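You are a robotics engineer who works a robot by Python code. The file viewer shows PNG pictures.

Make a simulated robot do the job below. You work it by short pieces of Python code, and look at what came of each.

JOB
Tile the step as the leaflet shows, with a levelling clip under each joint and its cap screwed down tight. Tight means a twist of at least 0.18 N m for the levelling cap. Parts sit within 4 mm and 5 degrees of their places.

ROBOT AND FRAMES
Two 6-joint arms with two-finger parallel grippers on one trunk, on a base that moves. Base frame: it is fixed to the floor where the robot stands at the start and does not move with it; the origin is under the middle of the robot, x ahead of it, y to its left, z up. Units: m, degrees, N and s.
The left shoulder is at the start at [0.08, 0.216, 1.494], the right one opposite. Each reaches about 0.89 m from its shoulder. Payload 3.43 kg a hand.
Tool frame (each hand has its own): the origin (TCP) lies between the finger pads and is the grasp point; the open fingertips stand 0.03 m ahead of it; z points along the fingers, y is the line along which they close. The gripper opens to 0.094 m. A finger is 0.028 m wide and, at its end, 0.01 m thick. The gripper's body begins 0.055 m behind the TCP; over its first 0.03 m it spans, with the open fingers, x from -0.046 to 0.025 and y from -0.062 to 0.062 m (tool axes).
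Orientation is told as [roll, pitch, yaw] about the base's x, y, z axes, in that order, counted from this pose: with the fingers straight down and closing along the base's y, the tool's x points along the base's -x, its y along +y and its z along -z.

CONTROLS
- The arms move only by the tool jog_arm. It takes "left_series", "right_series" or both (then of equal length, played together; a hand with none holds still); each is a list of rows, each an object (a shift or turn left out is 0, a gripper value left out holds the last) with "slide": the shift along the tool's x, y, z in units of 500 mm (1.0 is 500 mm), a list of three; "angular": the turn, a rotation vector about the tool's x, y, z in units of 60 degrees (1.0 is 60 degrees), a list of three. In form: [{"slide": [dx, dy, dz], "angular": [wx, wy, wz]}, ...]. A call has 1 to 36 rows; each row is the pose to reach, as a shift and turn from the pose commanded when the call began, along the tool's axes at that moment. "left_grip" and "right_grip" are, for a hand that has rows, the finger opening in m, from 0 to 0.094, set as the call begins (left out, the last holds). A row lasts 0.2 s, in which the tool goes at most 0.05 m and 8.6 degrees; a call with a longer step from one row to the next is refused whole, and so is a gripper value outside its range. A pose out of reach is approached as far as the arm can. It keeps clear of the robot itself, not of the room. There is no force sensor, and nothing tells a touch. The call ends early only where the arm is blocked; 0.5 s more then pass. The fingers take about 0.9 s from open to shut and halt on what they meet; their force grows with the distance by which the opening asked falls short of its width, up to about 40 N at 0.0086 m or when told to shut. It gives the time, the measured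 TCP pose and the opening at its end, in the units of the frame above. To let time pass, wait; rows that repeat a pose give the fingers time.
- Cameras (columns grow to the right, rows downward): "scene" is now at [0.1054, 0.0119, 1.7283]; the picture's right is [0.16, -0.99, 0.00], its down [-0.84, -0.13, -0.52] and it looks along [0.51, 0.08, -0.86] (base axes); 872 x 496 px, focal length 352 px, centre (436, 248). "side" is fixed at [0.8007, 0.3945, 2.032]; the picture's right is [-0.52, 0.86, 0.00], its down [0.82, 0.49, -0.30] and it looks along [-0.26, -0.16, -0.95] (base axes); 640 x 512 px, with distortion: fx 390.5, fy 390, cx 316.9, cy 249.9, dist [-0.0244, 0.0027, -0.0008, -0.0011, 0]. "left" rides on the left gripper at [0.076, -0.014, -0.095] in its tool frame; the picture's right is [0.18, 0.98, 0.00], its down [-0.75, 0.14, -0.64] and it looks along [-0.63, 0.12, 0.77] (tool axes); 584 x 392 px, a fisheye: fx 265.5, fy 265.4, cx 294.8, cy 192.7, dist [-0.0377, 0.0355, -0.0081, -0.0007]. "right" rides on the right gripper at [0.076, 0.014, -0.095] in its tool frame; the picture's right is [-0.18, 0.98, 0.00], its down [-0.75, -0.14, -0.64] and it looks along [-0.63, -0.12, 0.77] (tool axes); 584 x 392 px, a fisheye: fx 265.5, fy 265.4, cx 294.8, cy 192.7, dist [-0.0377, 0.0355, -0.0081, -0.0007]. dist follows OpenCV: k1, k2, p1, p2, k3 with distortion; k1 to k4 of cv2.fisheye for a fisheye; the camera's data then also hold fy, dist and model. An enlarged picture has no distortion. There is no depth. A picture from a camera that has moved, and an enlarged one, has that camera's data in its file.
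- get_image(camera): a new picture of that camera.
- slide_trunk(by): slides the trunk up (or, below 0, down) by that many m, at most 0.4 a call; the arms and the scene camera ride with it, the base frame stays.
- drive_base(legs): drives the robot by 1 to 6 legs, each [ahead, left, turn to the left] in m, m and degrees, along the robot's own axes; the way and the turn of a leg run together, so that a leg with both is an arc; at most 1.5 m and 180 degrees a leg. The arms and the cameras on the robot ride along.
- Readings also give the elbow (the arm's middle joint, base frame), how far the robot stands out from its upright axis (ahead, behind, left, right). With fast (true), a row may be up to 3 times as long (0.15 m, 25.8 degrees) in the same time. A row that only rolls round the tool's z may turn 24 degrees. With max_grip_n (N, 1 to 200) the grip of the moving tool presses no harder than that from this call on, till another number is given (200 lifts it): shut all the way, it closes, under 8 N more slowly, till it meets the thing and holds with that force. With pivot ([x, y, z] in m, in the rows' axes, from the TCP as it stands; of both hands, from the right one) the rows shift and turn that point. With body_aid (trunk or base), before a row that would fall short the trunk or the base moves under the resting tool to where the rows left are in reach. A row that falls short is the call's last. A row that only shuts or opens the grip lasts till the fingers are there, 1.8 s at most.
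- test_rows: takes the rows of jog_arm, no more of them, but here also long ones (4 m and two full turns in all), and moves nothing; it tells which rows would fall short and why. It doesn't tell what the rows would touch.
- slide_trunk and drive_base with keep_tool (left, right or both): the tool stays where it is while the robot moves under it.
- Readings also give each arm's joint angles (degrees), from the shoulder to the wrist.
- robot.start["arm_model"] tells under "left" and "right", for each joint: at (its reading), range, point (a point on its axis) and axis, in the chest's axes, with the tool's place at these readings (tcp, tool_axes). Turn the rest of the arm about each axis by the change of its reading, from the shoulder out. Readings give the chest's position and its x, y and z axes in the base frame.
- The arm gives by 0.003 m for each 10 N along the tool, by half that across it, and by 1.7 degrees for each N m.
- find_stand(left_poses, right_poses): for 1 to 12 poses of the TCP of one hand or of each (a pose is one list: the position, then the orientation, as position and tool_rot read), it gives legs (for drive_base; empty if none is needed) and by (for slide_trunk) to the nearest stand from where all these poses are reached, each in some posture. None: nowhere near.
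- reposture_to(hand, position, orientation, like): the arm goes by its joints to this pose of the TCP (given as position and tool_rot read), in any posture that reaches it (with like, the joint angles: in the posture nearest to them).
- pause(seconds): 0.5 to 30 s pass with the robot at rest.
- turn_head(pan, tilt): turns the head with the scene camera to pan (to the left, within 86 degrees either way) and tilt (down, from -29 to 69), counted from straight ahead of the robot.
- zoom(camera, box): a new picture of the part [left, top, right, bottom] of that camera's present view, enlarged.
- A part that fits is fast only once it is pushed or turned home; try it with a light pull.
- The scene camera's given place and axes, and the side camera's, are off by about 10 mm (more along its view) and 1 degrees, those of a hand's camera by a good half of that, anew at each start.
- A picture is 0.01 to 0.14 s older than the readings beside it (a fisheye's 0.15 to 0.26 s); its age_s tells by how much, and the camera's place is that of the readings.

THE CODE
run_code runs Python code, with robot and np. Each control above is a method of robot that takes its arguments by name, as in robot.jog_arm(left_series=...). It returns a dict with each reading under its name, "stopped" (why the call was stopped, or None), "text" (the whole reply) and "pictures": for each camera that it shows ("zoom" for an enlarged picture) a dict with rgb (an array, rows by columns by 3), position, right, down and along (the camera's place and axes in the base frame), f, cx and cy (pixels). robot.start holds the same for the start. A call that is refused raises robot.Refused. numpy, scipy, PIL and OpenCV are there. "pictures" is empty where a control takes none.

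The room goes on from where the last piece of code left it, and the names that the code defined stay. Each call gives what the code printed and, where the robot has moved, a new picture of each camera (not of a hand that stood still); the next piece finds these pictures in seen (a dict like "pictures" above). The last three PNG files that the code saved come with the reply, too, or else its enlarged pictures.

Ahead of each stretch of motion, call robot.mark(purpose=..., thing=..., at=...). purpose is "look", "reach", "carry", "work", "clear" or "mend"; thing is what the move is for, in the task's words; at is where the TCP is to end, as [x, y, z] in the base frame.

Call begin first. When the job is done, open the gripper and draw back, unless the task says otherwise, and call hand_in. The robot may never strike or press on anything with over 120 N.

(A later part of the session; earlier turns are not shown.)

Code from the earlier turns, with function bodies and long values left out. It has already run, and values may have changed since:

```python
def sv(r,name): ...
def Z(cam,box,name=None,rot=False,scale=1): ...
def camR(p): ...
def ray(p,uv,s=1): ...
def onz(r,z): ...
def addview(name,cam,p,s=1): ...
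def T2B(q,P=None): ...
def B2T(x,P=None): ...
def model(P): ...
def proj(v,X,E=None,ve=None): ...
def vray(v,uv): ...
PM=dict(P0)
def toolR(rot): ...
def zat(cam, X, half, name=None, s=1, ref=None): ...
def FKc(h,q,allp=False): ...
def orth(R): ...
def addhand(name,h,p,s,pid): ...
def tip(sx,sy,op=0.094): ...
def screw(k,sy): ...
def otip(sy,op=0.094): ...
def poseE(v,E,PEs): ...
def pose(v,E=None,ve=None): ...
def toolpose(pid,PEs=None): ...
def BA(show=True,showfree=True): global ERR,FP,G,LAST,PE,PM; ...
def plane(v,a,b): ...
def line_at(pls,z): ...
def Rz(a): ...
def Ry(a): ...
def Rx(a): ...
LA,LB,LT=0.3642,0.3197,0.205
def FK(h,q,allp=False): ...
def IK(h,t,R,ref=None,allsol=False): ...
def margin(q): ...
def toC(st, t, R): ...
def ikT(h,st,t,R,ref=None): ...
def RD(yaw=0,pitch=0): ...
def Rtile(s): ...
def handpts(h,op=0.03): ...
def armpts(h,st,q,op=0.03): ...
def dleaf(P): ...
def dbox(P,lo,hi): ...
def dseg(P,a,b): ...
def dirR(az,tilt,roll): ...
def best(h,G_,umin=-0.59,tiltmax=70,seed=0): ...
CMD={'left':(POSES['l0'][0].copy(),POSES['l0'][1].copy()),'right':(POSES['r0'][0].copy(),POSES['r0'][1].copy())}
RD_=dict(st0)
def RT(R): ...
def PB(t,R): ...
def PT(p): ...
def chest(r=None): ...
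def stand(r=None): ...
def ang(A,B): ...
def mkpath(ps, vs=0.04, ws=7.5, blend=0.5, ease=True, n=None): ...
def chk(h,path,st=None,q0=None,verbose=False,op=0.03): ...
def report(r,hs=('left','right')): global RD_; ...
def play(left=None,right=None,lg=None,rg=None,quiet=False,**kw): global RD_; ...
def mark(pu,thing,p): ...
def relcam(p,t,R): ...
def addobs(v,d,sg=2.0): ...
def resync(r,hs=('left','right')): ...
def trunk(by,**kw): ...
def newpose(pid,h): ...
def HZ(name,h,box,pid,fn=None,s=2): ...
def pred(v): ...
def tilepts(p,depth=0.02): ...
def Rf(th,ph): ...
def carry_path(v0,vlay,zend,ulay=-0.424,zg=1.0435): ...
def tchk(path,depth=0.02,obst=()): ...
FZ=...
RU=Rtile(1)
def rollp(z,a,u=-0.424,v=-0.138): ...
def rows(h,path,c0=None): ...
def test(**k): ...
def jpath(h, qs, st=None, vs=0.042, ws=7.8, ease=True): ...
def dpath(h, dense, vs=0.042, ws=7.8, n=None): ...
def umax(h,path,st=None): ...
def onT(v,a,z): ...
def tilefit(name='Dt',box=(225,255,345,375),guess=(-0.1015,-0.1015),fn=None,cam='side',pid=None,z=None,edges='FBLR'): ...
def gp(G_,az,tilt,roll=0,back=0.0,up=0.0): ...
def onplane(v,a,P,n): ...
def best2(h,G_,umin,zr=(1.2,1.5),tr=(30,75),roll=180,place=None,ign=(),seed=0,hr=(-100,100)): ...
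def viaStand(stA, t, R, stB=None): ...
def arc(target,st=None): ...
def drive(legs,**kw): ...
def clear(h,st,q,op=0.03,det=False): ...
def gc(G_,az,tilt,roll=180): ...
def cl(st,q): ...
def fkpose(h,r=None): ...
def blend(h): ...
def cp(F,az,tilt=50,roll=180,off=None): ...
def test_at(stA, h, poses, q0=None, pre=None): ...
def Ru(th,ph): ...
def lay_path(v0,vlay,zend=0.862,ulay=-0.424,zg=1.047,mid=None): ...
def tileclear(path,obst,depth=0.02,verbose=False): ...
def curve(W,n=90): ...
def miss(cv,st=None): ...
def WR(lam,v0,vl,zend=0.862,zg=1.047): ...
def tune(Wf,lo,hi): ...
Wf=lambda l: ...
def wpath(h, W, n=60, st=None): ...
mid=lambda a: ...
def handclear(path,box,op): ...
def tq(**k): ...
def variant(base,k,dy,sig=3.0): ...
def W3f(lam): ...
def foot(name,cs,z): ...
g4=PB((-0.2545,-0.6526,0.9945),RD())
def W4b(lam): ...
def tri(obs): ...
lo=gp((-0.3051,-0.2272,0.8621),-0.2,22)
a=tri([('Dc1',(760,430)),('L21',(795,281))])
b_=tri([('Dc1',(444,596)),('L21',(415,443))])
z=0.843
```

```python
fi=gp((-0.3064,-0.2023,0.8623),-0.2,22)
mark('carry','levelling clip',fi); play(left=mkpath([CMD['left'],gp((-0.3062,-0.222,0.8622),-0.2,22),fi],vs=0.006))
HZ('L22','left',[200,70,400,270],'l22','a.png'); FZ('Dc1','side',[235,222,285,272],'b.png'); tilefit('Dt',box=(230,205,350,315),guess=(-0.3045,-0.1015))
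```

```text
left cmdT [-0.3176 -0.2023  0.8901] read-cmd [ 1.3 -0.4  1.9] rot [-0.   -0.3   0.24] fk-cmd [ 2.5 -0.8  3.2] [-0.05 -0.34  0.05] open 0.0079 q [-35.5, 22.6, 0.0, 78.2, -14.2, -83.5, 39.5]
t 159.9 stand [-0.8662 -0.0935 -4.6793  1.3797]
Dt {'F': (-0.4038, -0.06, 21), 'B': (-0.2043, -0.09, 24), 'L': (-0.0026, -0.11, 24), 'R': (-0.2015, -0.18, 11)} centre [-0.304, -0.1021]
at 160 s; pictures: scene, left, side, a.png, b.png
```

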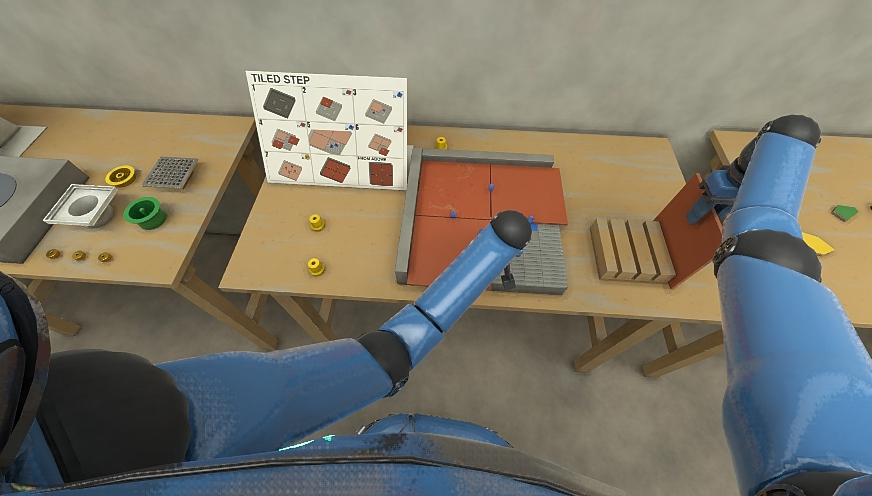

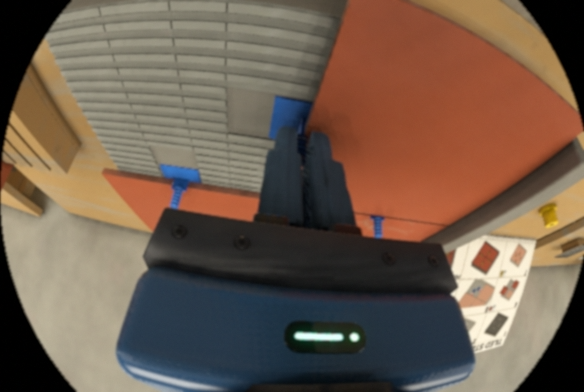

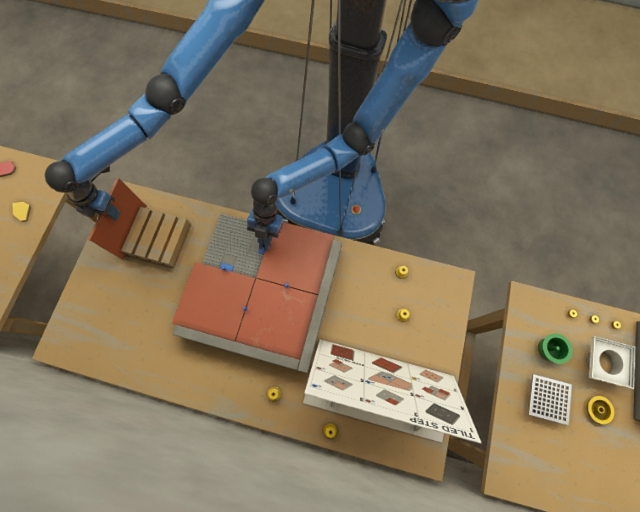

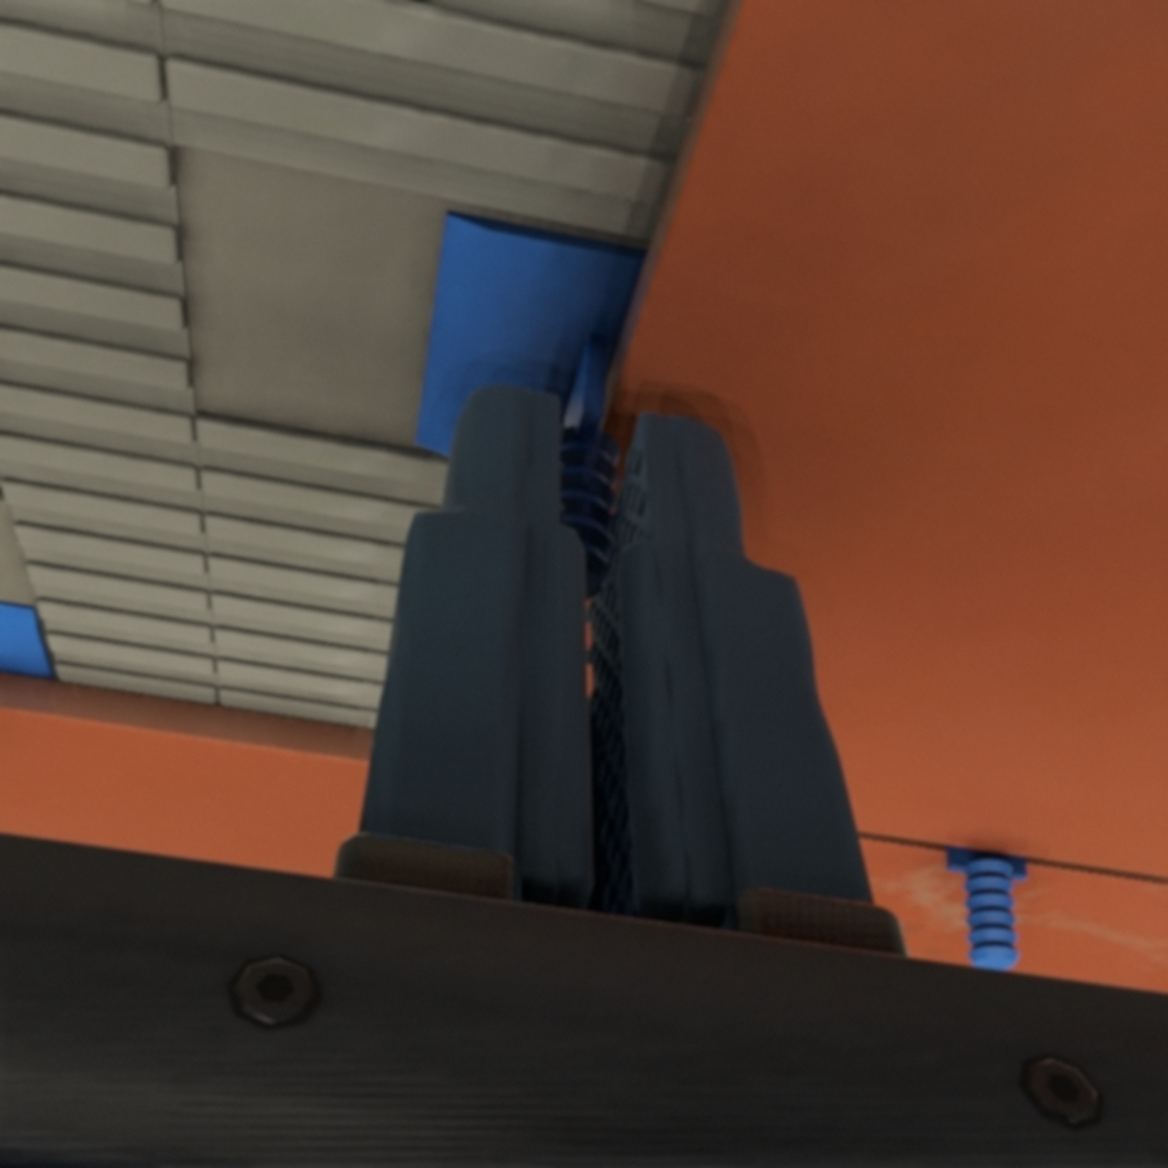

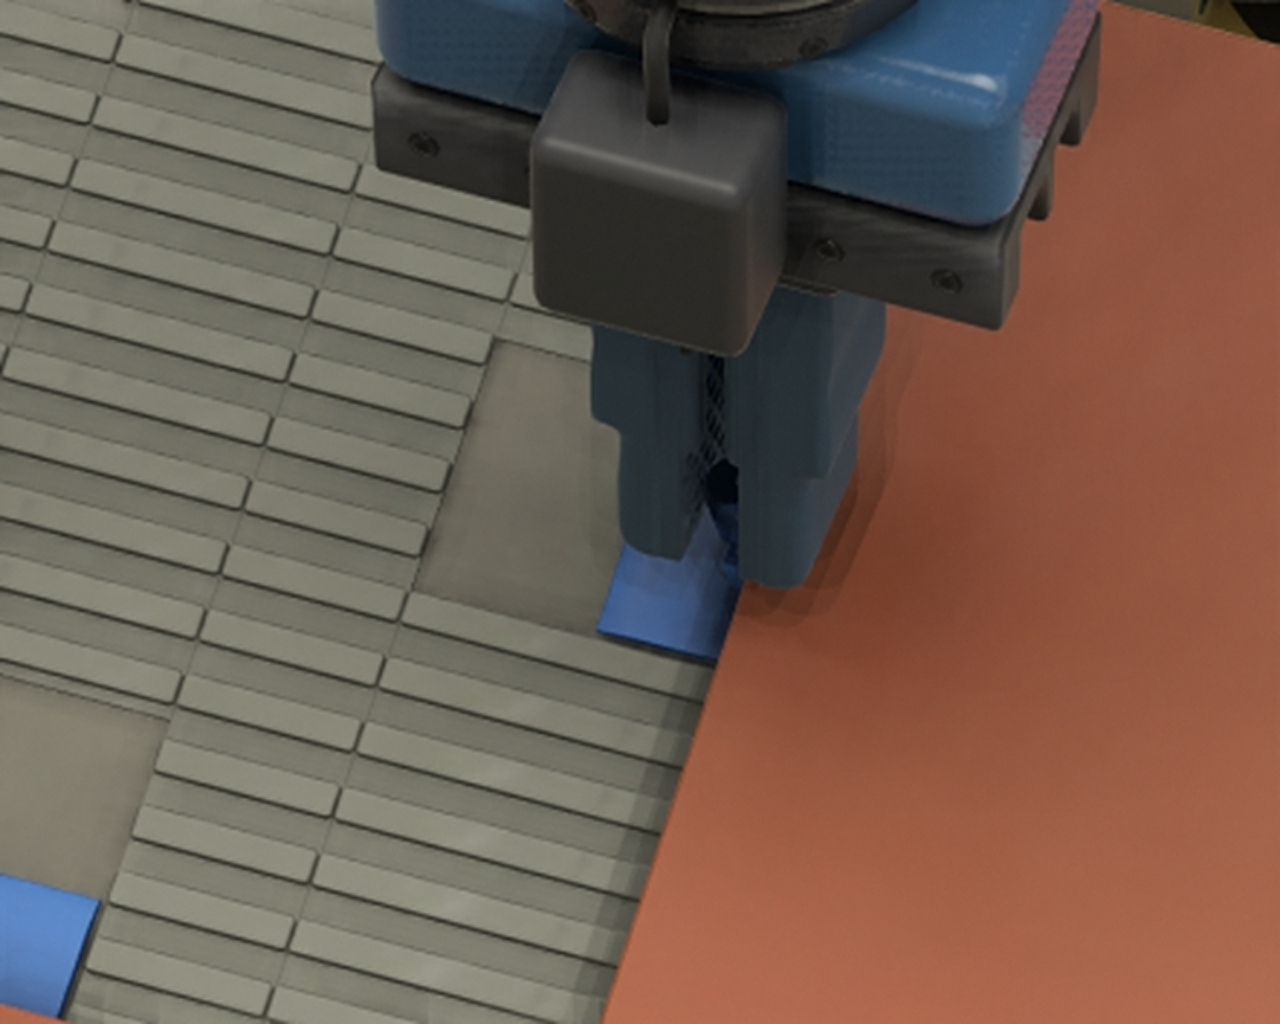

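```python
print(onT('Dc1',(597,630),0.843))
FZ('Dk1','side',[382,252,422,292],'a.png'); FZ('Dk2','side',[384,294,424,334],'b.png'); FZ('Sk1','scene',[286,205,346,285],'c.png')
print(LA,LB,LT)
```

```text
[-0.2849 -0.2232  0.843 ]
0.3642 0.3197 0.205
at 160 s; pictures: a.png, b.png, c.png
```

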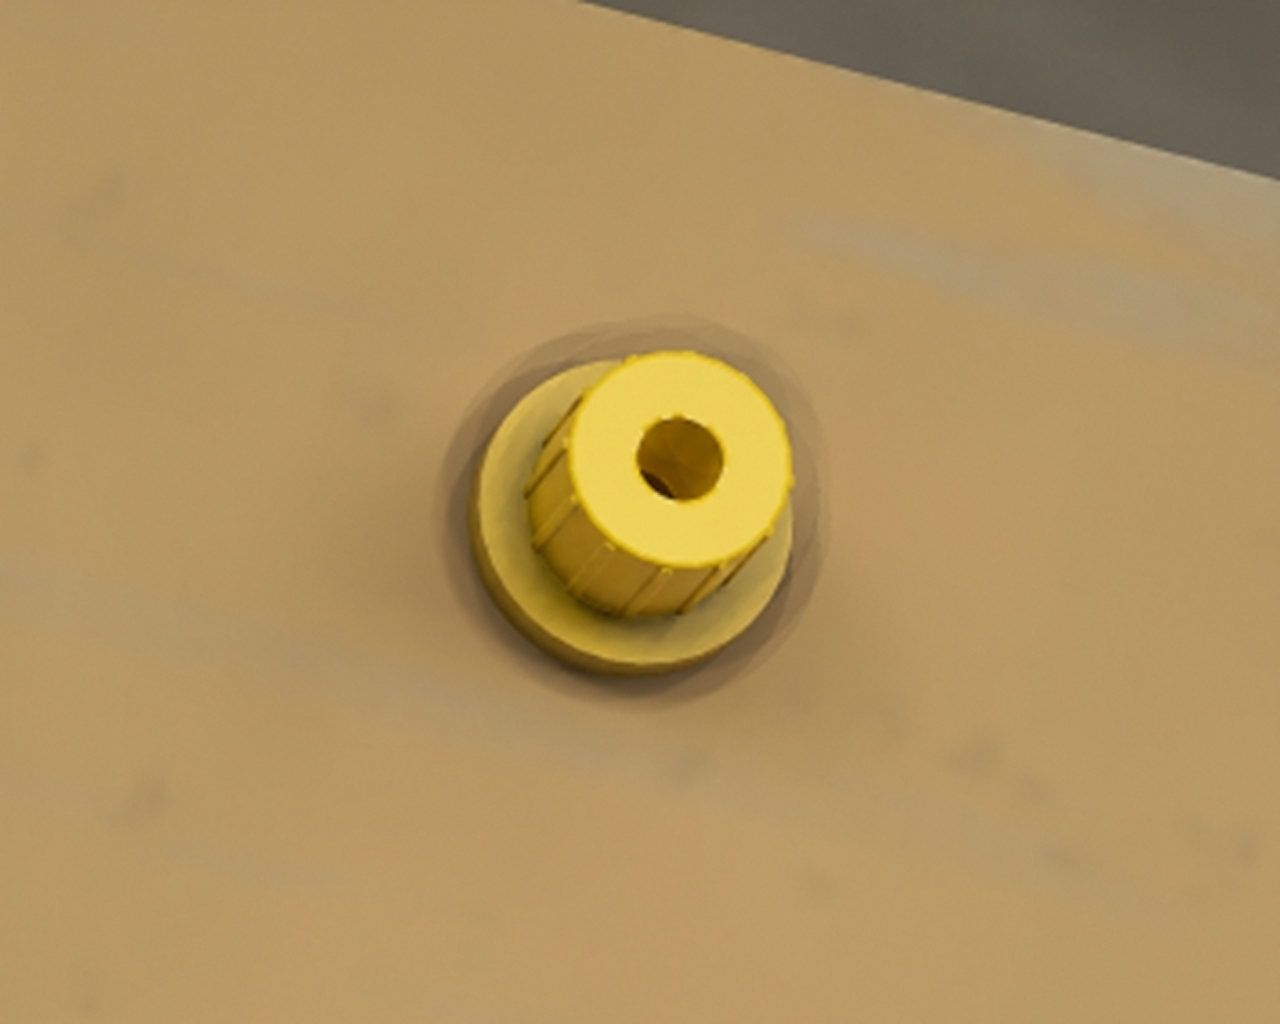

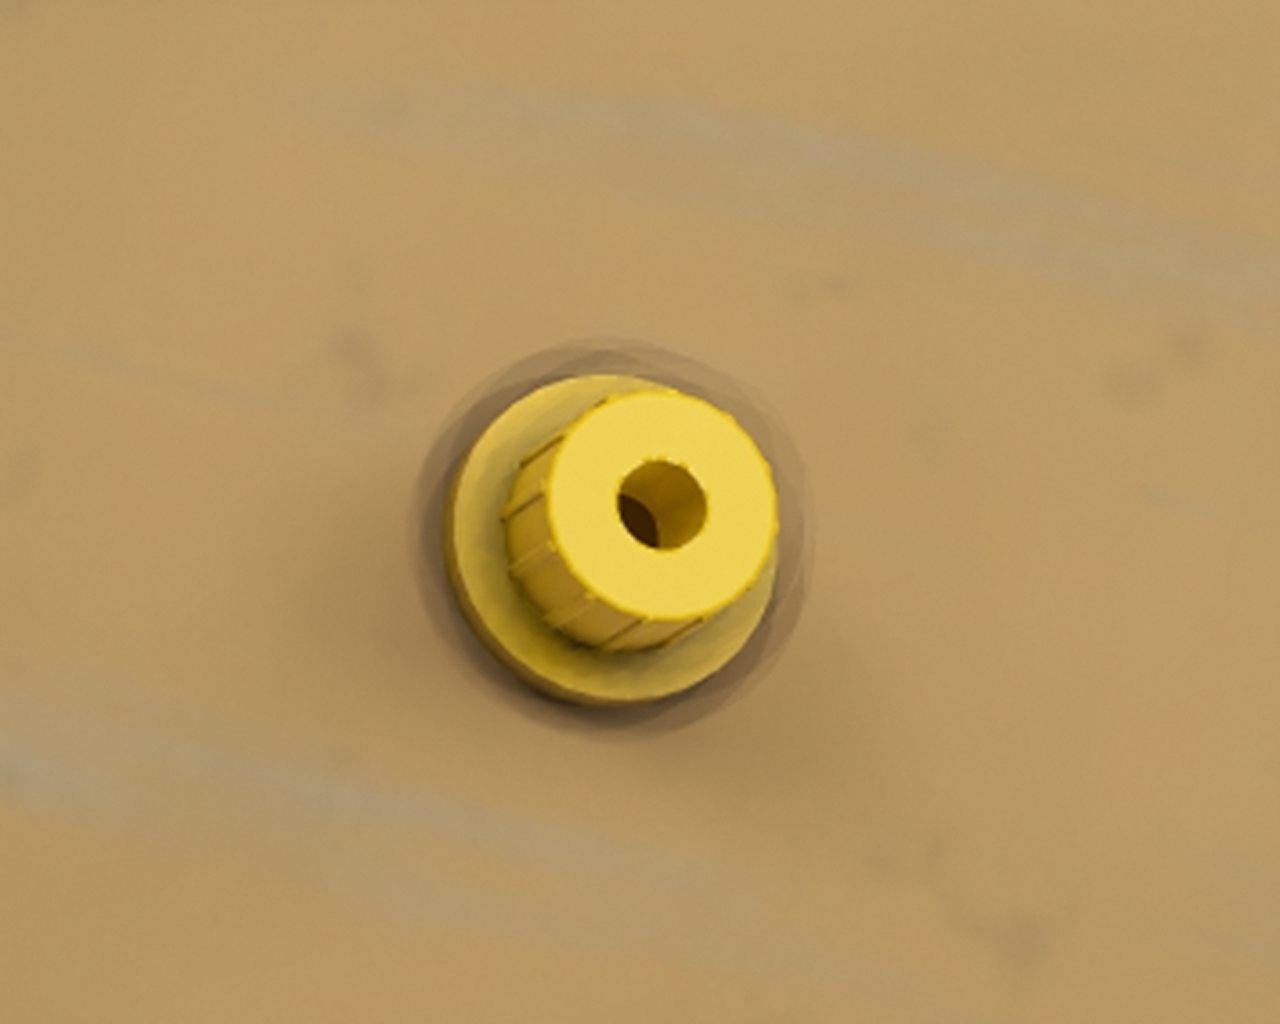

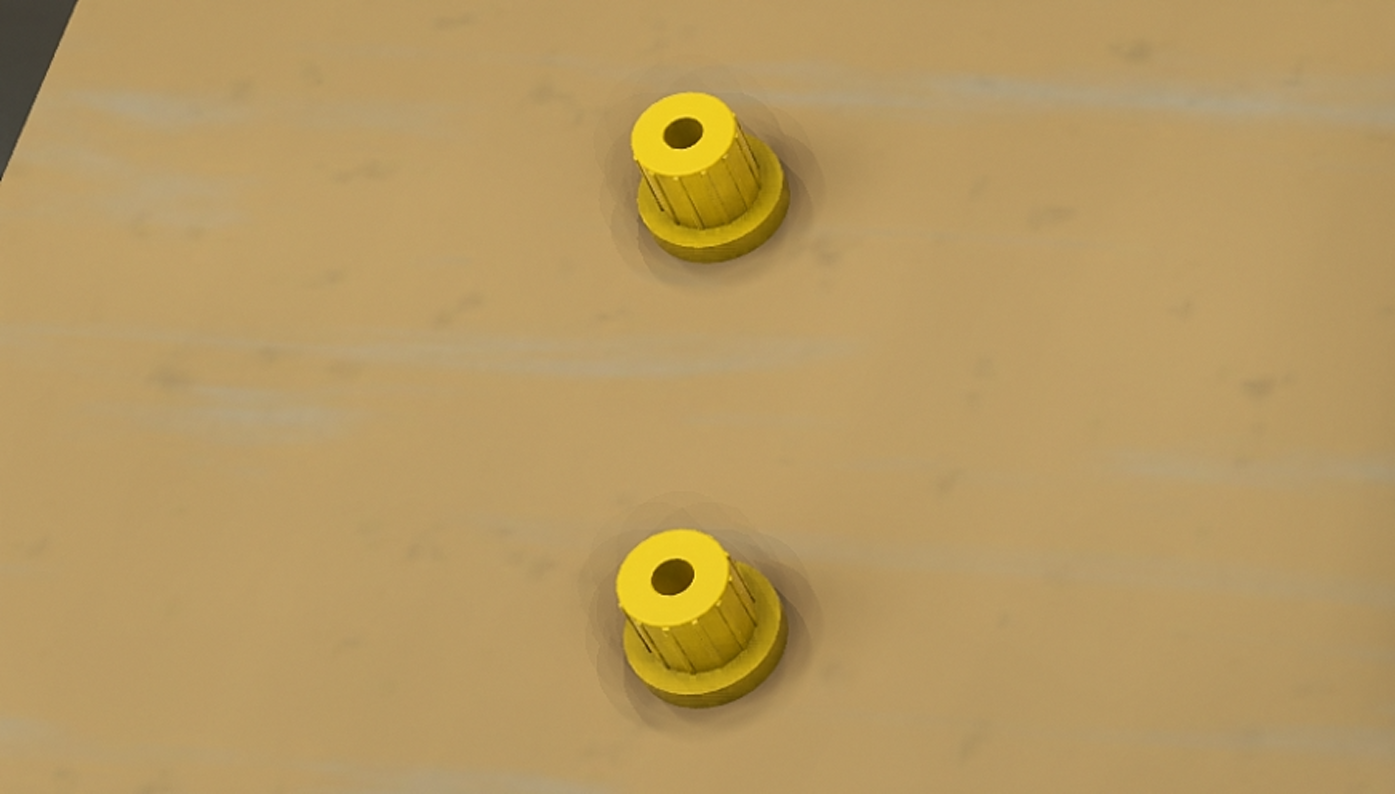

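```python
for n,c,e1,e2,f1,f2 in[('Dk1',(680,459),(570,450),(792,468),(478,505),(793,522)),('Dk2',(662,505),(549,500),(777,512),(454,532),(777,548))]:
    print(n,[onT(n,c,z)[:2].round(4) for z in(0.832,0.834,0.836)],'knob',np.linalg.norm(onT(n,e1,0.834)-onT(n,e2,0.834)).round(4),'flange',np.linalg.norm(onT(n,f1,0.807)-onT(n,f2,0.807)).round(4),((onT(n,f1,0.807)+onT(n,f2,0.807))/2).round(4))
def sbox(u,v,a,b): return ((u-a,v-b,0),(u+a,v+b,0.876))
OB={'t12':((-0.2025,-0.4055,0),(0,0,0.853)),'t3':((-0.405,-0.2016,0),(0,0,0.853)),'sL':sbox(-0.203,-0.1015,0.005,0.008),'sB':sbox(-0.1015,-0.203,0.008,0.005),'sR':sbox(-0.2034,-0.3043,0.005,0.008),'sF':sbox(-0.3047,-0.2031,0.008,0.0046)}
def tileclear2(path,obst,depth=0.0175):
    out=[]
    for t,R in path:
        X=np.array([B2T(t)+Rz(-PM['yaw'])@R@np.array([x,y,z-depth]) for x in np.linspace(-0.1,0.1,21) for z in np.linspace(0,0.2,21) for y in(-0.004,0.004)])
        d={'bed':dbox(X,(-0.383,-0.383,0),(0,0,0.8445)).min(),'rack':dbox(X,(-0.334,-0.69,0),(-0.174,-0.484,0.849)).min()}
        for k,(a,b) in obst.items(): d[k]=dbox(X,a,b).min()
        out.append({k:round(float(v),3) for k,v in d.items()})
    return out
def W4(lam): return [(-0.2545,-0.6526,1.049,0,0),(-0.248,-0.55,1.052,20,11),(-0.28,-0.42,1.045,55,30),(-0.365,-0.345+lam,1.003,82,54),(-0.414,-0.318+lam*0.6,0.93,89,79),(-0.424,-0.3135,0.866,90,90)]
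l4=tune(W4,-0.02,0.02); print(l4)
p4=mkpath([g4]+[PB(*x) for x in curve(W4(l4))],vs=[0.018]+[0.038]*89,ws=6.5,blend=0.3)
chk('right',p4,verbose=True)
tc=tileclear2(mkpath(p4,n=80,ease=False),OB); print({k:min(d[k] for d in tc[10:]) for k in tc[0]})
```

```text
Dk1 [array([-0.3554,  0.2409]), array([-0.3548,  0.2406]), array([-0.3542,  0.2403])] knob 0.0277 flange 0.0401 [-0.3546  0.2408  0.807 ]
Dk2 [array([-0.219 ,  0.2727]), array([-0.2186,  0.2723]), array([-0.2182,  0.272 ])] knob 0.0276 flange 0.04 [-0.2181  0.2726  0.807 ]
[ 5.   4.3  3.5  2.8  2.1  1.4  0.6 -0.2 -1.1]
0.013604434767949442
[-0.254 -0.653  1.001] [ 27.  58.   0.  37.  -0. -95. -32.]
[-0.254 -0.653  1.017] [ 27.  58.   0.  40.  -0. -98. -32.]
[-0.254 -0.653  1.034] [  27.   58.    0.   43.   -0. -100.  -32.]
[-0.254 -0.646  1.049] [  27.   58.    0.   45.    1. -103.  -30.]
[-0.251 -0.616  1.051] [  25.   56.    0.   50.    4. -107.  -22.]
[-0.249 -0.587  1.051] [  24.   53.    0.   55.    7. -110.  -14.]
[-0.248 -0.56   1.052] [  22.   50.    0.   60.   10. -112.   -5.]
[-0.248 -0.535  1.052] [  21.   47.    0.   66.   14. -113.    3.]
[-0.251 -0.513  1.051] [  20.   44.    0.   71.   17. -113.   11.]
[-0.255 -0.491  1.051] [  19.   40.    0.   78.   20. -113.   19.]
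[-0.261 -0.47   1.049] [  19.   37.    0.   84.   22. -112.   27.]
[-0.268 -0.451  1.048] [  18.   33.    0.   90.   24. -110.   35.]
[-0.275 -0.432  1.046] [  16.   28.    0.   96.   25. -108.   42.]
[-0.283 -0.413  1.044] [  15.   24.    0.  102.   25. -104.   48.]
[-0.295 -0.396  1.04 ] [  14.   19.    0.  108.   25. -100.   54.]
[-0.309 -0.378  1.034] [ 12.  13.   0. 114.  23. -94.  59.]
[-0.325 -0.362  1.027] [ 10.   6.   0. 119.  21. -88.  64.]
[-0.343 -0.347  1.018] [  7.  -0.   0. 123.  18. -79.  69.]
[-0.36  -0.335  1.007] [  4.  -7.   0. 125.  15. -68.  73.]
[-0.375 -0.326  0.994] [  2. -14.   0. 126.  13. -56.  75.]
[-0.388 -0.319  0.979] [ -0. -19.   0. 124.  12. -42.  77.]
[-0.4   -0.313  0.962] [ -3. -23.   0. 120.  10. -27.  80.]
[-0.41 -0.31  0.94] [ -5. -25.   0. 113.   7. -12.  83.]
[-0.418 -0.31   0.912] [ -6. -25.   0. 104.   4.   4.  86.]
[-0.423 -0.312  0.879] [ -5. -23.   0.  92.   2.  19.  88.]
[-0.424 -0.313  0.866] [ -5. -22.   0.  88.   1.  24.  89.]
right rows 26 margin 1.6 max dq 16 {'leaf': 0.465, 'wall': 0.431, 'kerb': 0.247, 'strut': 0.553, 'k4': 0.674, 'rack': 0.01, 'elbow-bed': 0.208, 'k3': 0.518} end q [ -5. -22.   0.  88.   1.  24.  89.]
{'bed': 0.017, 'rack': 0.02, 't12': 0.028, 't3': 0.015, 'sL': 0.102, 'sB': 0.122, 'sR': 0.015, 'sF': 0.004}
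at 160 s; pictures: none, as the robot has not moved
```

```python
def W4(lam): return [(-0.2545,-0.6526,1.049,0,0),(-0.248,-0.55,1.052,20,11),(-0.285,-0.43,1.047,57,30),(-0.372,-0.355,1.005,83+lam*0.7,54),(-0.418,-0.326,0.932,89+lam,79),(-0.424,-0.317,0.866,90,90)]
l4=tune(W4,-3,5); print(l4)
mk4=lambda l:mkpath([g4]+[PB(*x) for x in curve(W4(l))],vs=[0.018]+[0.038]*89,ws=6.5,blend=0.3)
p4=mk4(l4); chk('right',p4)
tc=tileclear2(mkpath(p4,n=80,ease=False),OB); print({k:min(d[k] for d in tc[10:]) for k in tc[0]})
for dl in(-0.6,-0.3,0,0.3,0.6): print(dl,tq(right=mk4(l4+dl))[:120])
K1=(-0.3548,0.2406); K2=(-0.2186,0.2720)
SF=(-0.3049,-0.2032); SL=(-0.2030,-0.1017); SR=(-0.2034,-0.3043); SB=(-0.1016,-0.2030)
def cv_(xy,zb,yaw): return PB((xy[0],xy[1],zb+0.043),RD(yaw))     # zb: height of the cap's underside; fingertips 13 mm above it
for nm,xy,z in[('k1',K1,0.8),('k2',K2,0.8),('F',SF,0.88),('F',SF,0.853),('L',SL,0.88),('L',SL,0.853)]:
    print(nm,z,ikT('left',stand(),*PT(cv_(xy,z,0)),ref=np.array([0,30,0,60,0,-90,0])).round(0))
```

```text
[ 9.2  7.6  5.9  4.3  2.8  0.8 -1.2 -3.1 -5.1]
2.400697831683171
right rows 26 margin 1.6 max dq 16 {'leaf': 0.468, 'wall': 0.431, 'kerb': 0.25, 'strut': 0.577, 'k4': 0.693, 'rack': 0.009, 'elbow-bed': 0.21, 'k3': 0.533} end q [ -4. -22.   0.  88.  -2.  24.  92.]
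{'bed': 0.017, 'rack': 0.02, 't12': 0.031, 't3': 0.018, 'sL': 0.113, 'sB': 0.128, 'sR': 0.024, 'sF': 0.009}
-0.6 right hand would fall short: row 24, 25, 26 (row 24: the arm can't take that pose from this posture; short by 0.009 m an
-0.3 right hand would fall short: row 24, 25, 26 (row 24: the arm can't take that pose from this posture; short by 0.009 m an
0 every row is in reach
0.3 every row is in reach
0.6 right hand would fall short: row 25 (row 25: the arm can't take that pose from this posture; short by 0.01 m and 2.0 deg
k1 0.8 [ 22.  12.   0.  87.   0. -99. -17.]
k2 0.8 [ 21.  40.   0.  42.   0. -82. -16.]
F 0.88 [ -30.   36.    0.   64.    0. -100.   34.]
F 0.853 [-30.  36.   0.  59.   0. -95.  34.]
L 0.88 [-16.  46.   0.  45.   0. -91.  21.]
L 0.853 [-16.  48.   0.  38.   0. -85.  21.]
at 160 s; pictures: scene, side
```

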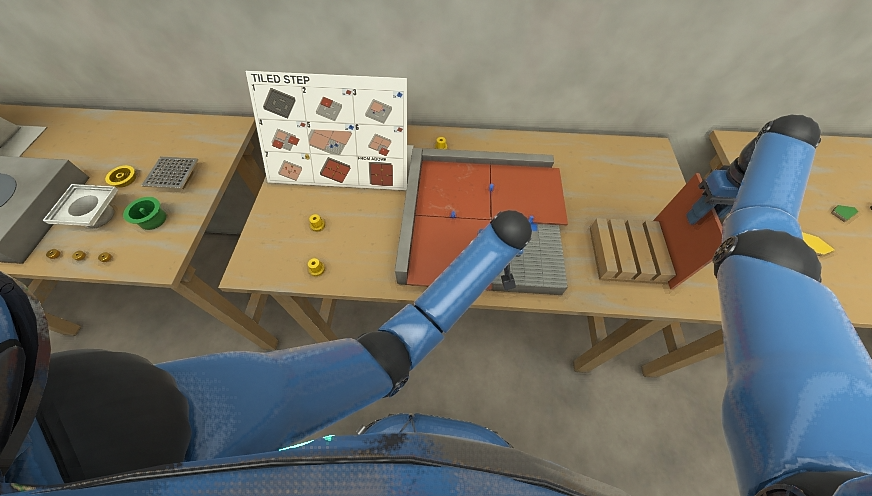

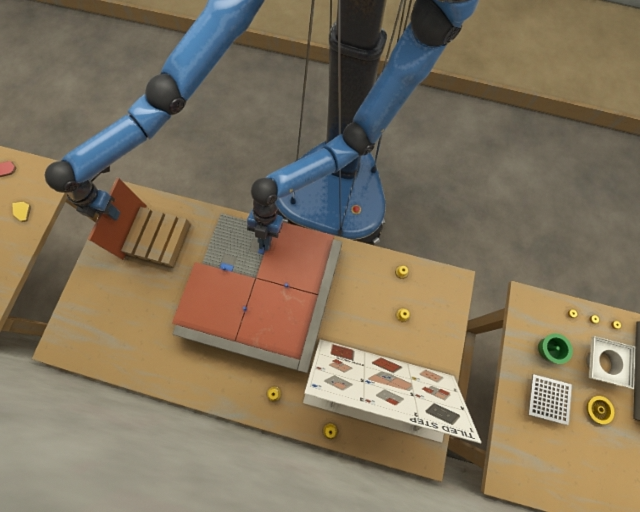

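```python
mk4=lambda l,n:mkpath([g4]+[PB(*x) for x in curve(W4(l))],vs=[0.018]+[0.038]*89,ws=6.5,blend=0.3,n=n)
for n in(24,25,27,28):
    pp=mk4(l4,n); q=np.array(RD_['right_joint angles']); qs=[]
    for p in pp: q=ikT('right',stand(),*PT(p),ref=q); qs.append(round(q[5]))
    res=[]
    for dl in(-1,-0.6,-0.3,0,0.3,0.6,1):
        try: res.append(tq(right=mk4(l4+dl,n)).startswith('every'))
        except Exception as e: res.append(str(e)[:20])
    print(n,qs[-6:],res)
gk1=cv_(K1,0.8,115)
pl=mkpath([fi,gp((-0.3064,-0.2023,0.8623),-0.2,22,back=0.035),PB((-0.335,-0.15,0.945),dirR(0,18,12)),PB((-0.35,0.06,0.945),dirR(0,8,70)),cv_(K1,0.875,110),cv_(K1,0.835,115),gk1],vs=[0.018,0.035,0.042,0.038,0.022,0.014],ws=7.6,blend=0.5)
chk('left',pl,op=0.046); print(handclear(pl,((-0.383,0,0.8),(0.03,0.03,0.873)),0.046).round(3)); print(handclear(pl,((K1[0]-0.014,K1[1]-0.014,0.8),(K1[0]+0.014,K1[1]+0.014,0.834)),0.046).round(3)); print(tq(left=pl))
```

```text
24 [-48, -32, -15, 2, 18, 24] [False, False, True, True, True, True, False]
25 [-45, -29, -13, 3, 19, 24] [False, False, True, True, True, True, False]
27 [-40, -25, -11, 5, 19, 24] [False, False, False, True, True, False, False]
28 [-38, -24, -9, 6, 19, 24] [False, True, True, True, True, True, False]
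left rows 23 margin 2.8 max dq 5 {'leaf': 0.239, 'wall': 0.51, 'kerb': 0.037, 'strut': 0.3, 'k4': 0.448, 'rack': 0.397, 'elbow-bed': 0.157, 'k3': 0.412} end q [ 22.  12.   0.  87.   0. -99.  98.]
[0.167 0.167 0.159 0.133 0.108 0.083 0.061 0.045 0.038 0.036 0.036 0.042 0.051 0.075 0.107 0.134 0.162 0.183 0.184 0.183 0.183 0.183 0.183]
[0.395 0.396 0.389 0.363 0.335 0.309 0.283 0.258 0.234 0.212 0.19  0.168 0.144 0.118 0.093 0.072 0.059 0.05  0.03  0.012 0.007 0.007 0.007]
every row is in reach
at 160 s; pictures: scene, side
```

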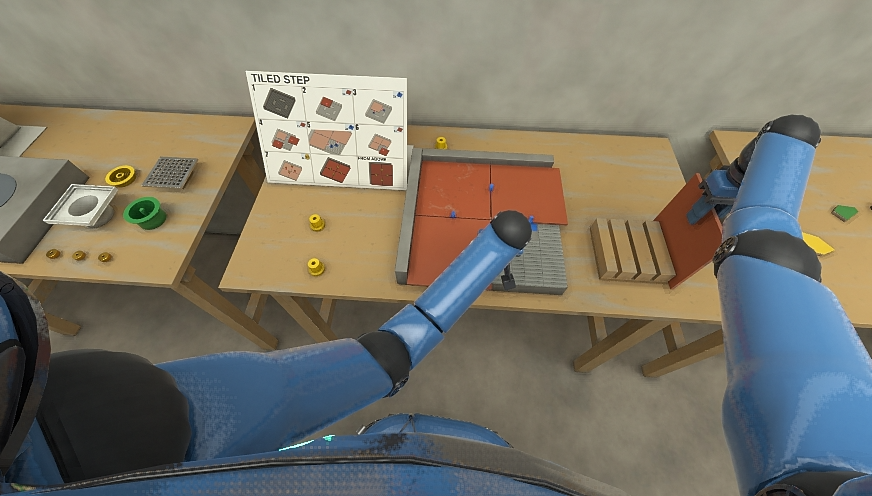

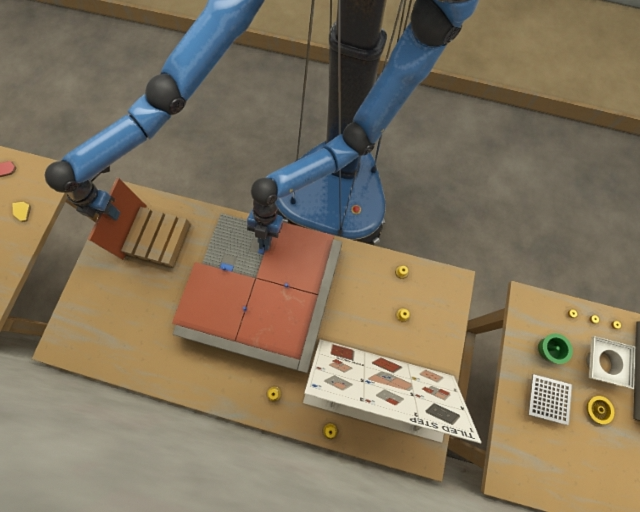

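```python
p4=mk4(l4+0.1,28)
mark('clear','levelling clip',pl[2]); r=play(left=[fi],right=[g4],lg=0.046,rg=0.0,max_grip_n=200)
if 0.009<r['right_opening']<0.015 and test(right=p4,left=pl+[pl[-1]]*(len(p4)-len(pl))):
    mark('carry','tile',PB((-0.421,-0.307,0.8487),RU)); play(right=p4,left=pl)
    tilefit('Dt',box=(180,175,300,285),guess=(-0.3415,-0.317),fn='b.png',z=0.8675)
```

```text
left cmdT [-0.3176 -0.2023  0.8901] read-cmd [ 1.4  0.2 -0.8] rot [-0.09 -0.2   0.1 ] fk-cmd [2.3 0.9 0.7] [ 0.02 -0.26  0.11] open 0.0458 q [-35.4, 22.4, 0.0, 78.1, -14.2, -83.3, 39.5]
right cmdT [-0.2545 -0.6526  0.9945] read-cmd [ 2.  -0.4  0.1] rot [0.1  0.1  0.04] fk-cmd [ 2.3 -0.   0.7] [0.06 0.1  0.03] open 0.012 q [26.8, 58.6, 0.0, 34.0, 0.0, -92.7, -31.5]
t 160.6 stand [-0.8658 -0.0934 -4.6737  1.3797]
every row is in reach
left cmdT [-0.3548  0.2406  0.843 ] read-cmd [ 2.4 -2.4  0.4] rot [-0.09 -0.04 -0.26] fk-cmd [ 1.9 -1.5  1.1] [-0.17 -0.   -0.31] open 0.0458 q [21.5, 12.6, 0.0, 86.8, 0.2, -99.4, 97.9]
right cmdT [-0.424 -0.317  0.866] read-cmd [ 1.2 -0.8 -2.9] rot [0.3  0.7  0.14] fk-cmd [ 0.3 -0.9 -2.8] [0.24 0.78 0.15] open 0.0121 q [-3.8, -21.7, 0.0, 87.7, -2.6, 23.3, 92.6]
t 167.1 stand [-0.8656 -0.0945 -4.6805  1.3793]
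Dt {'F': (-0.4403, 0.14, 19), 'B': (-0.2398, 0.18, 24), 'L': (-0.2158, 0.37, 24), 'R': (-0.4156, 0.36, 19)} centre [-0.3401, -0.3157]
at 167 s; pictures: scene, right, left, side, b.png
```

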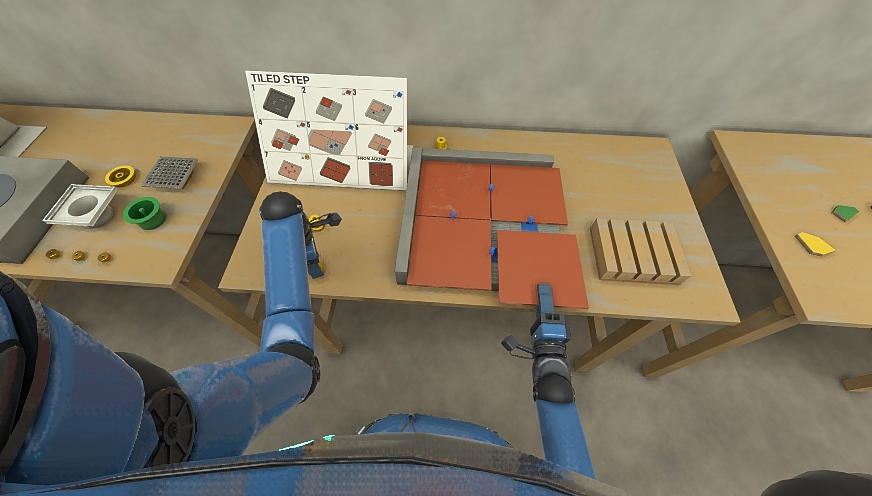

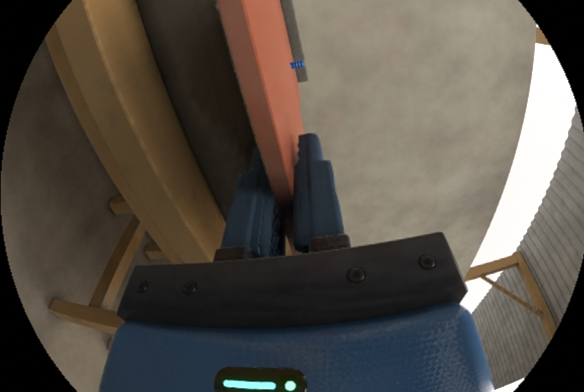

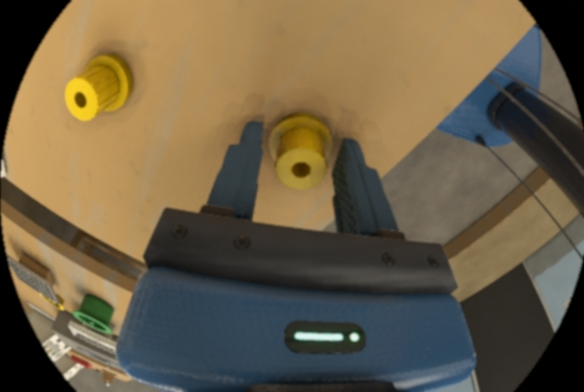

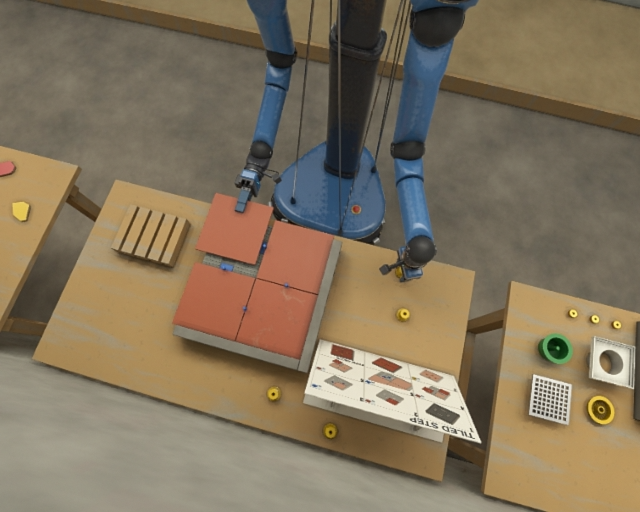

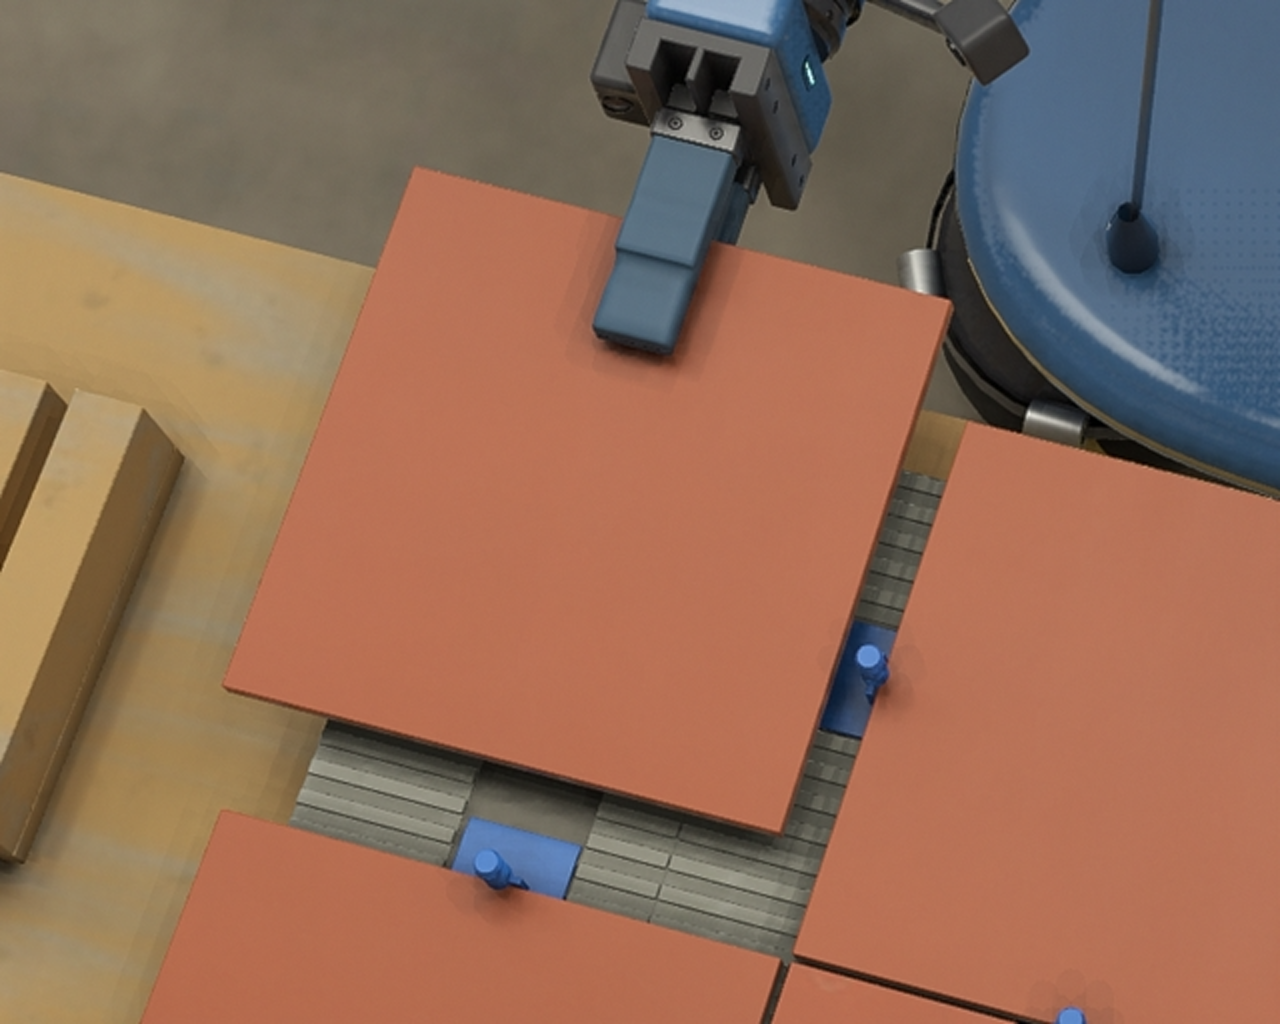

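```python
R4=Rz(-0.15)@RU
s4=PB((-0.4215,-0.3066,0.8487),R4)
dn=mkpath([CMD['right'],PB((-0.4225,-0.3145,0.8535),R4),PB((-0.4217,-0.308,0.851),R4),s4],vs=[0.008,0.005,0.003],blend=0.3)
print([PT(p)[0].round(4).tolist() for p in dn])
if test(right=dn):
    mark('carry','tile',s4); play(right=dn,quiet=True); play(right=[s4],rg=0.021)
    tilefit('Dt',box=(180,175,300,285),guess=(-0.3376,-0.306),fn='b.png')
```

```text
[[-0.4237, -0.3165, 0.8637], [-0.423, -0.3153, 0.8575], [-0.4223, -0.3129, 0.8529], [-0.4218, -0.3089, 0.8513], [-0.4216, -0.3071, 0.8495], [-0.4215, -0.3066, 0.8487]]
every row is in reach
right cmdT [-0.4215 -0.3066  0.8487] read-cmd [ 1.9 -1.1 -0.8] rot [ 0.1  -0.2   0.19] fk-cmd [ 0.9  0.1 -0.3] [ 0.07 -0.17  0.16] open 0.0213 q [-7.3, -19.5, 0.0, 82.4, 5.7, 27.4, 85.0]
t 169.6 stand [-0.867  -0.0934 -4.6737  1.3791]
Dt {'F': (-0.4372, -0.25, 20), 'B': (-0.2377, -0.16, 24), 'L': (-0.2073, -0.28, 24), 'R': (-0.4076, -0.48, 20)} centre [-0.3374, -0.3075]
at 170 s; pictures: scene, right, side, b.png
```

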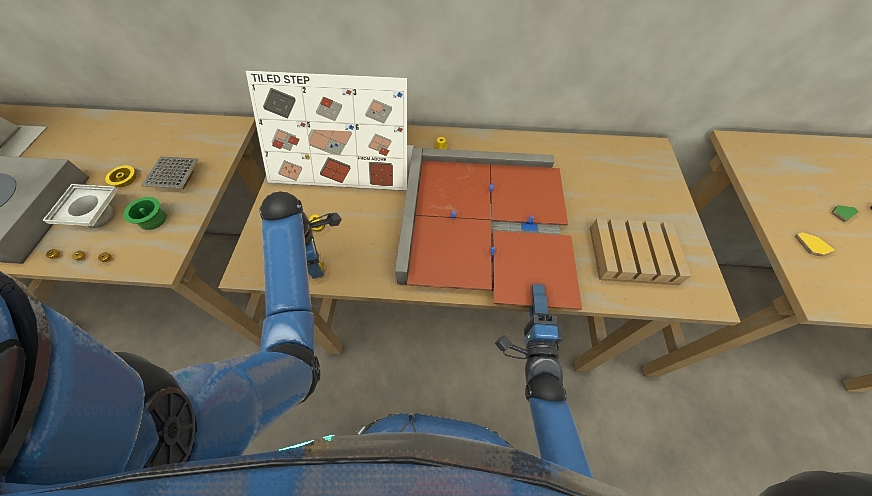

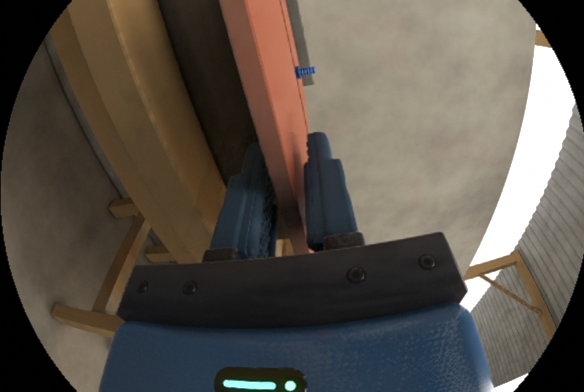

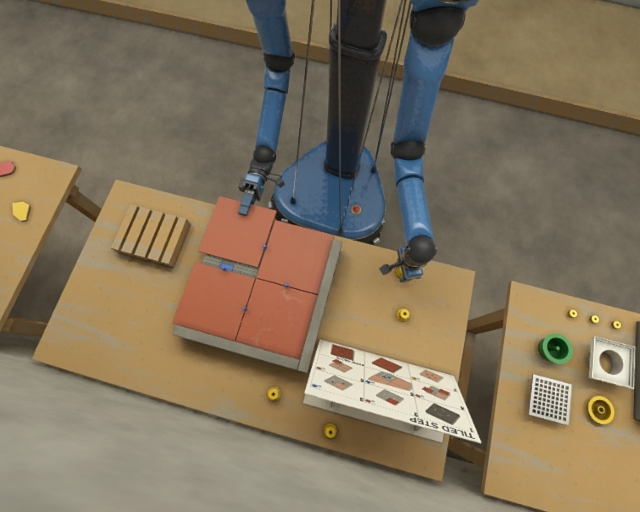

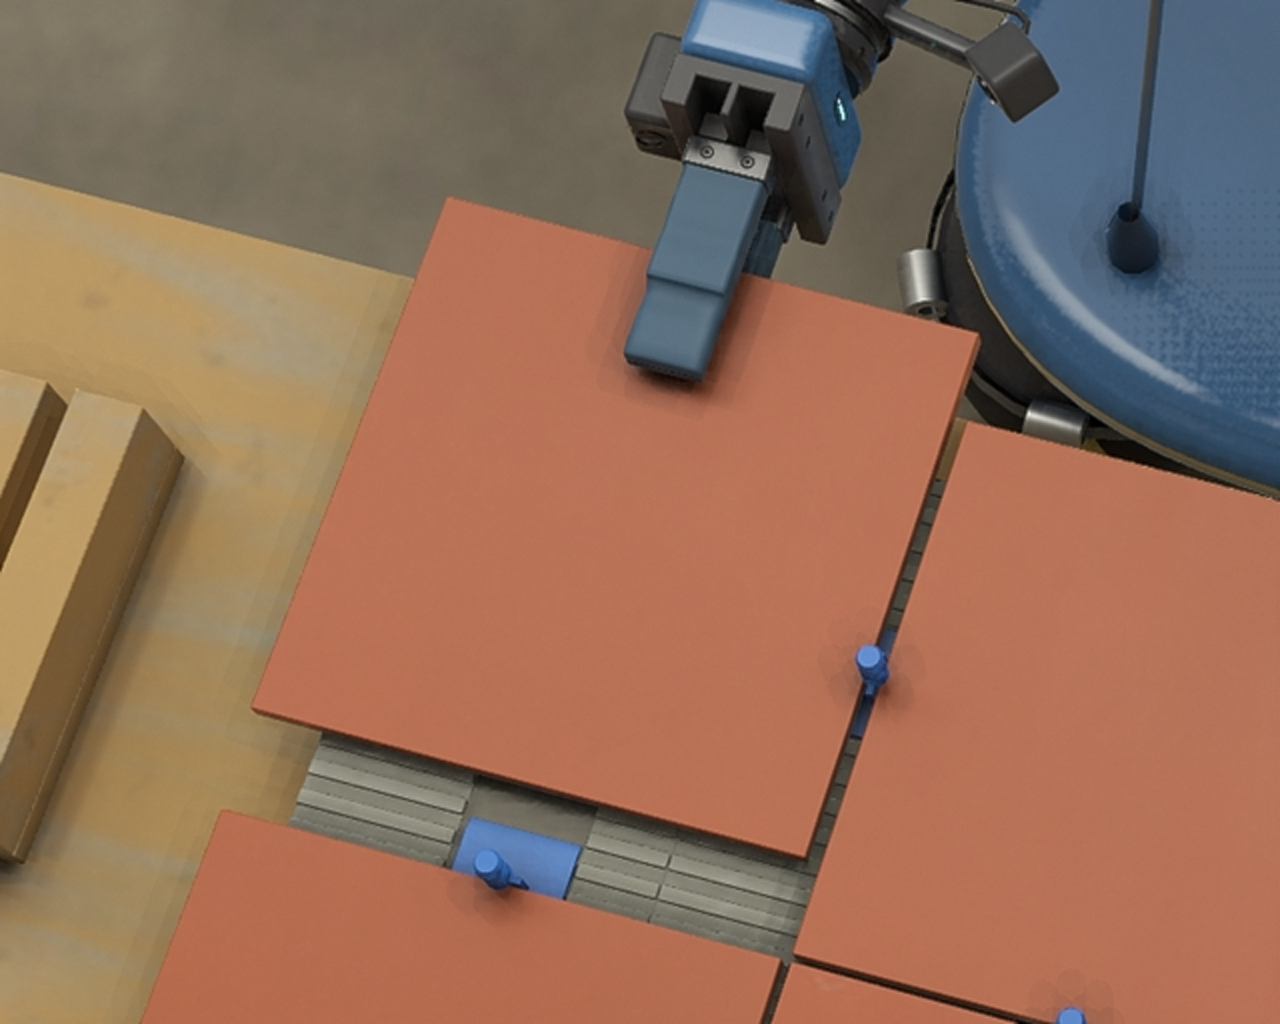

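```python
b4=PB((-0.4515,-0.3066,0.8487),R4); e4=PB((-0.4515+0.0336,-0.3066+0.0026,0.8487),Rz(0.1)@RU)
mark('reach','tile',b4); play(right=mkpath([s4,b4],vs=0.02),quiet=True); play(right=[b4],rg=0.0)
mark('carry','tile',e4); play(right=mkpath([b4,e4],vs=0.009))
tilefit('Dt',box=(178,188,298,298),guess=(-0.3045,-0.3045),fn='b.png'); tilefit('Dt2',box=(165,235,285,355),guess=(-0.1015,-0.3045)); tilefit('Dt3',box=(230,205,350,315),guess=(-0.3045,-0.1015))
```

```text
right cmdT [-0.4515 -0.3066  0.8487] read-cmd [ 1.7 -1.   1.2] rot [-0.   -0.2   0.19] fk-cmd [ 1.2 -0.   0.1] [ 0.1  -0.05  0.15] open 0.0075 q [-7.8, -23.6, 0.0, 85.1, 6.5, 28.7, 84.4]
t 171.7 stand [-0.8673 -0.0934 -4.6805  1.3792]
right cmdT [-0.4179 -0.304   0.8487] read-cmd [-1.2 -0.6 -0.2] rot [ 0.   -0.2  -0.06] fk-cmd [-0.8 -0.6 -0.3] [ 0.1  -0.11 -0.22] open 0.0075 q [-8.3, -19.2, 0.0, 82.3, 8.2, 27.2, 82.8]
t 173.4 stand [-0.8679 -0.0943 -4.6805  1.3785]
Dt {'F': (-0.4064, -0.29, 20), 'B': (-0.207, -0.24, 24), 'L': (-0.2044, -0.31, 24), 'R': (-0.4046, -0.1, 16)} centre [-0.3067, -0.3045]
Dt2 {'F': (-0.2017, -0.0, 24), 'B': (-0.0025, 0.11, 24), 'L': (-0.2048, -0.01, 23), 'R': (-0.4053, -0.18, 8)} centre [-0.1021, -0.305]
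Dt3 {'F': (-0.4037, -0.04, 24), 'B': (-0.2043, -0.08, 24), 'L': (-0.0025, -0.17, 24), 'R': (-0.2013, -0.16, 24)} centre [-0.304, -0.1019]
at 173 s; pictures: scene, right, side, b.png
```

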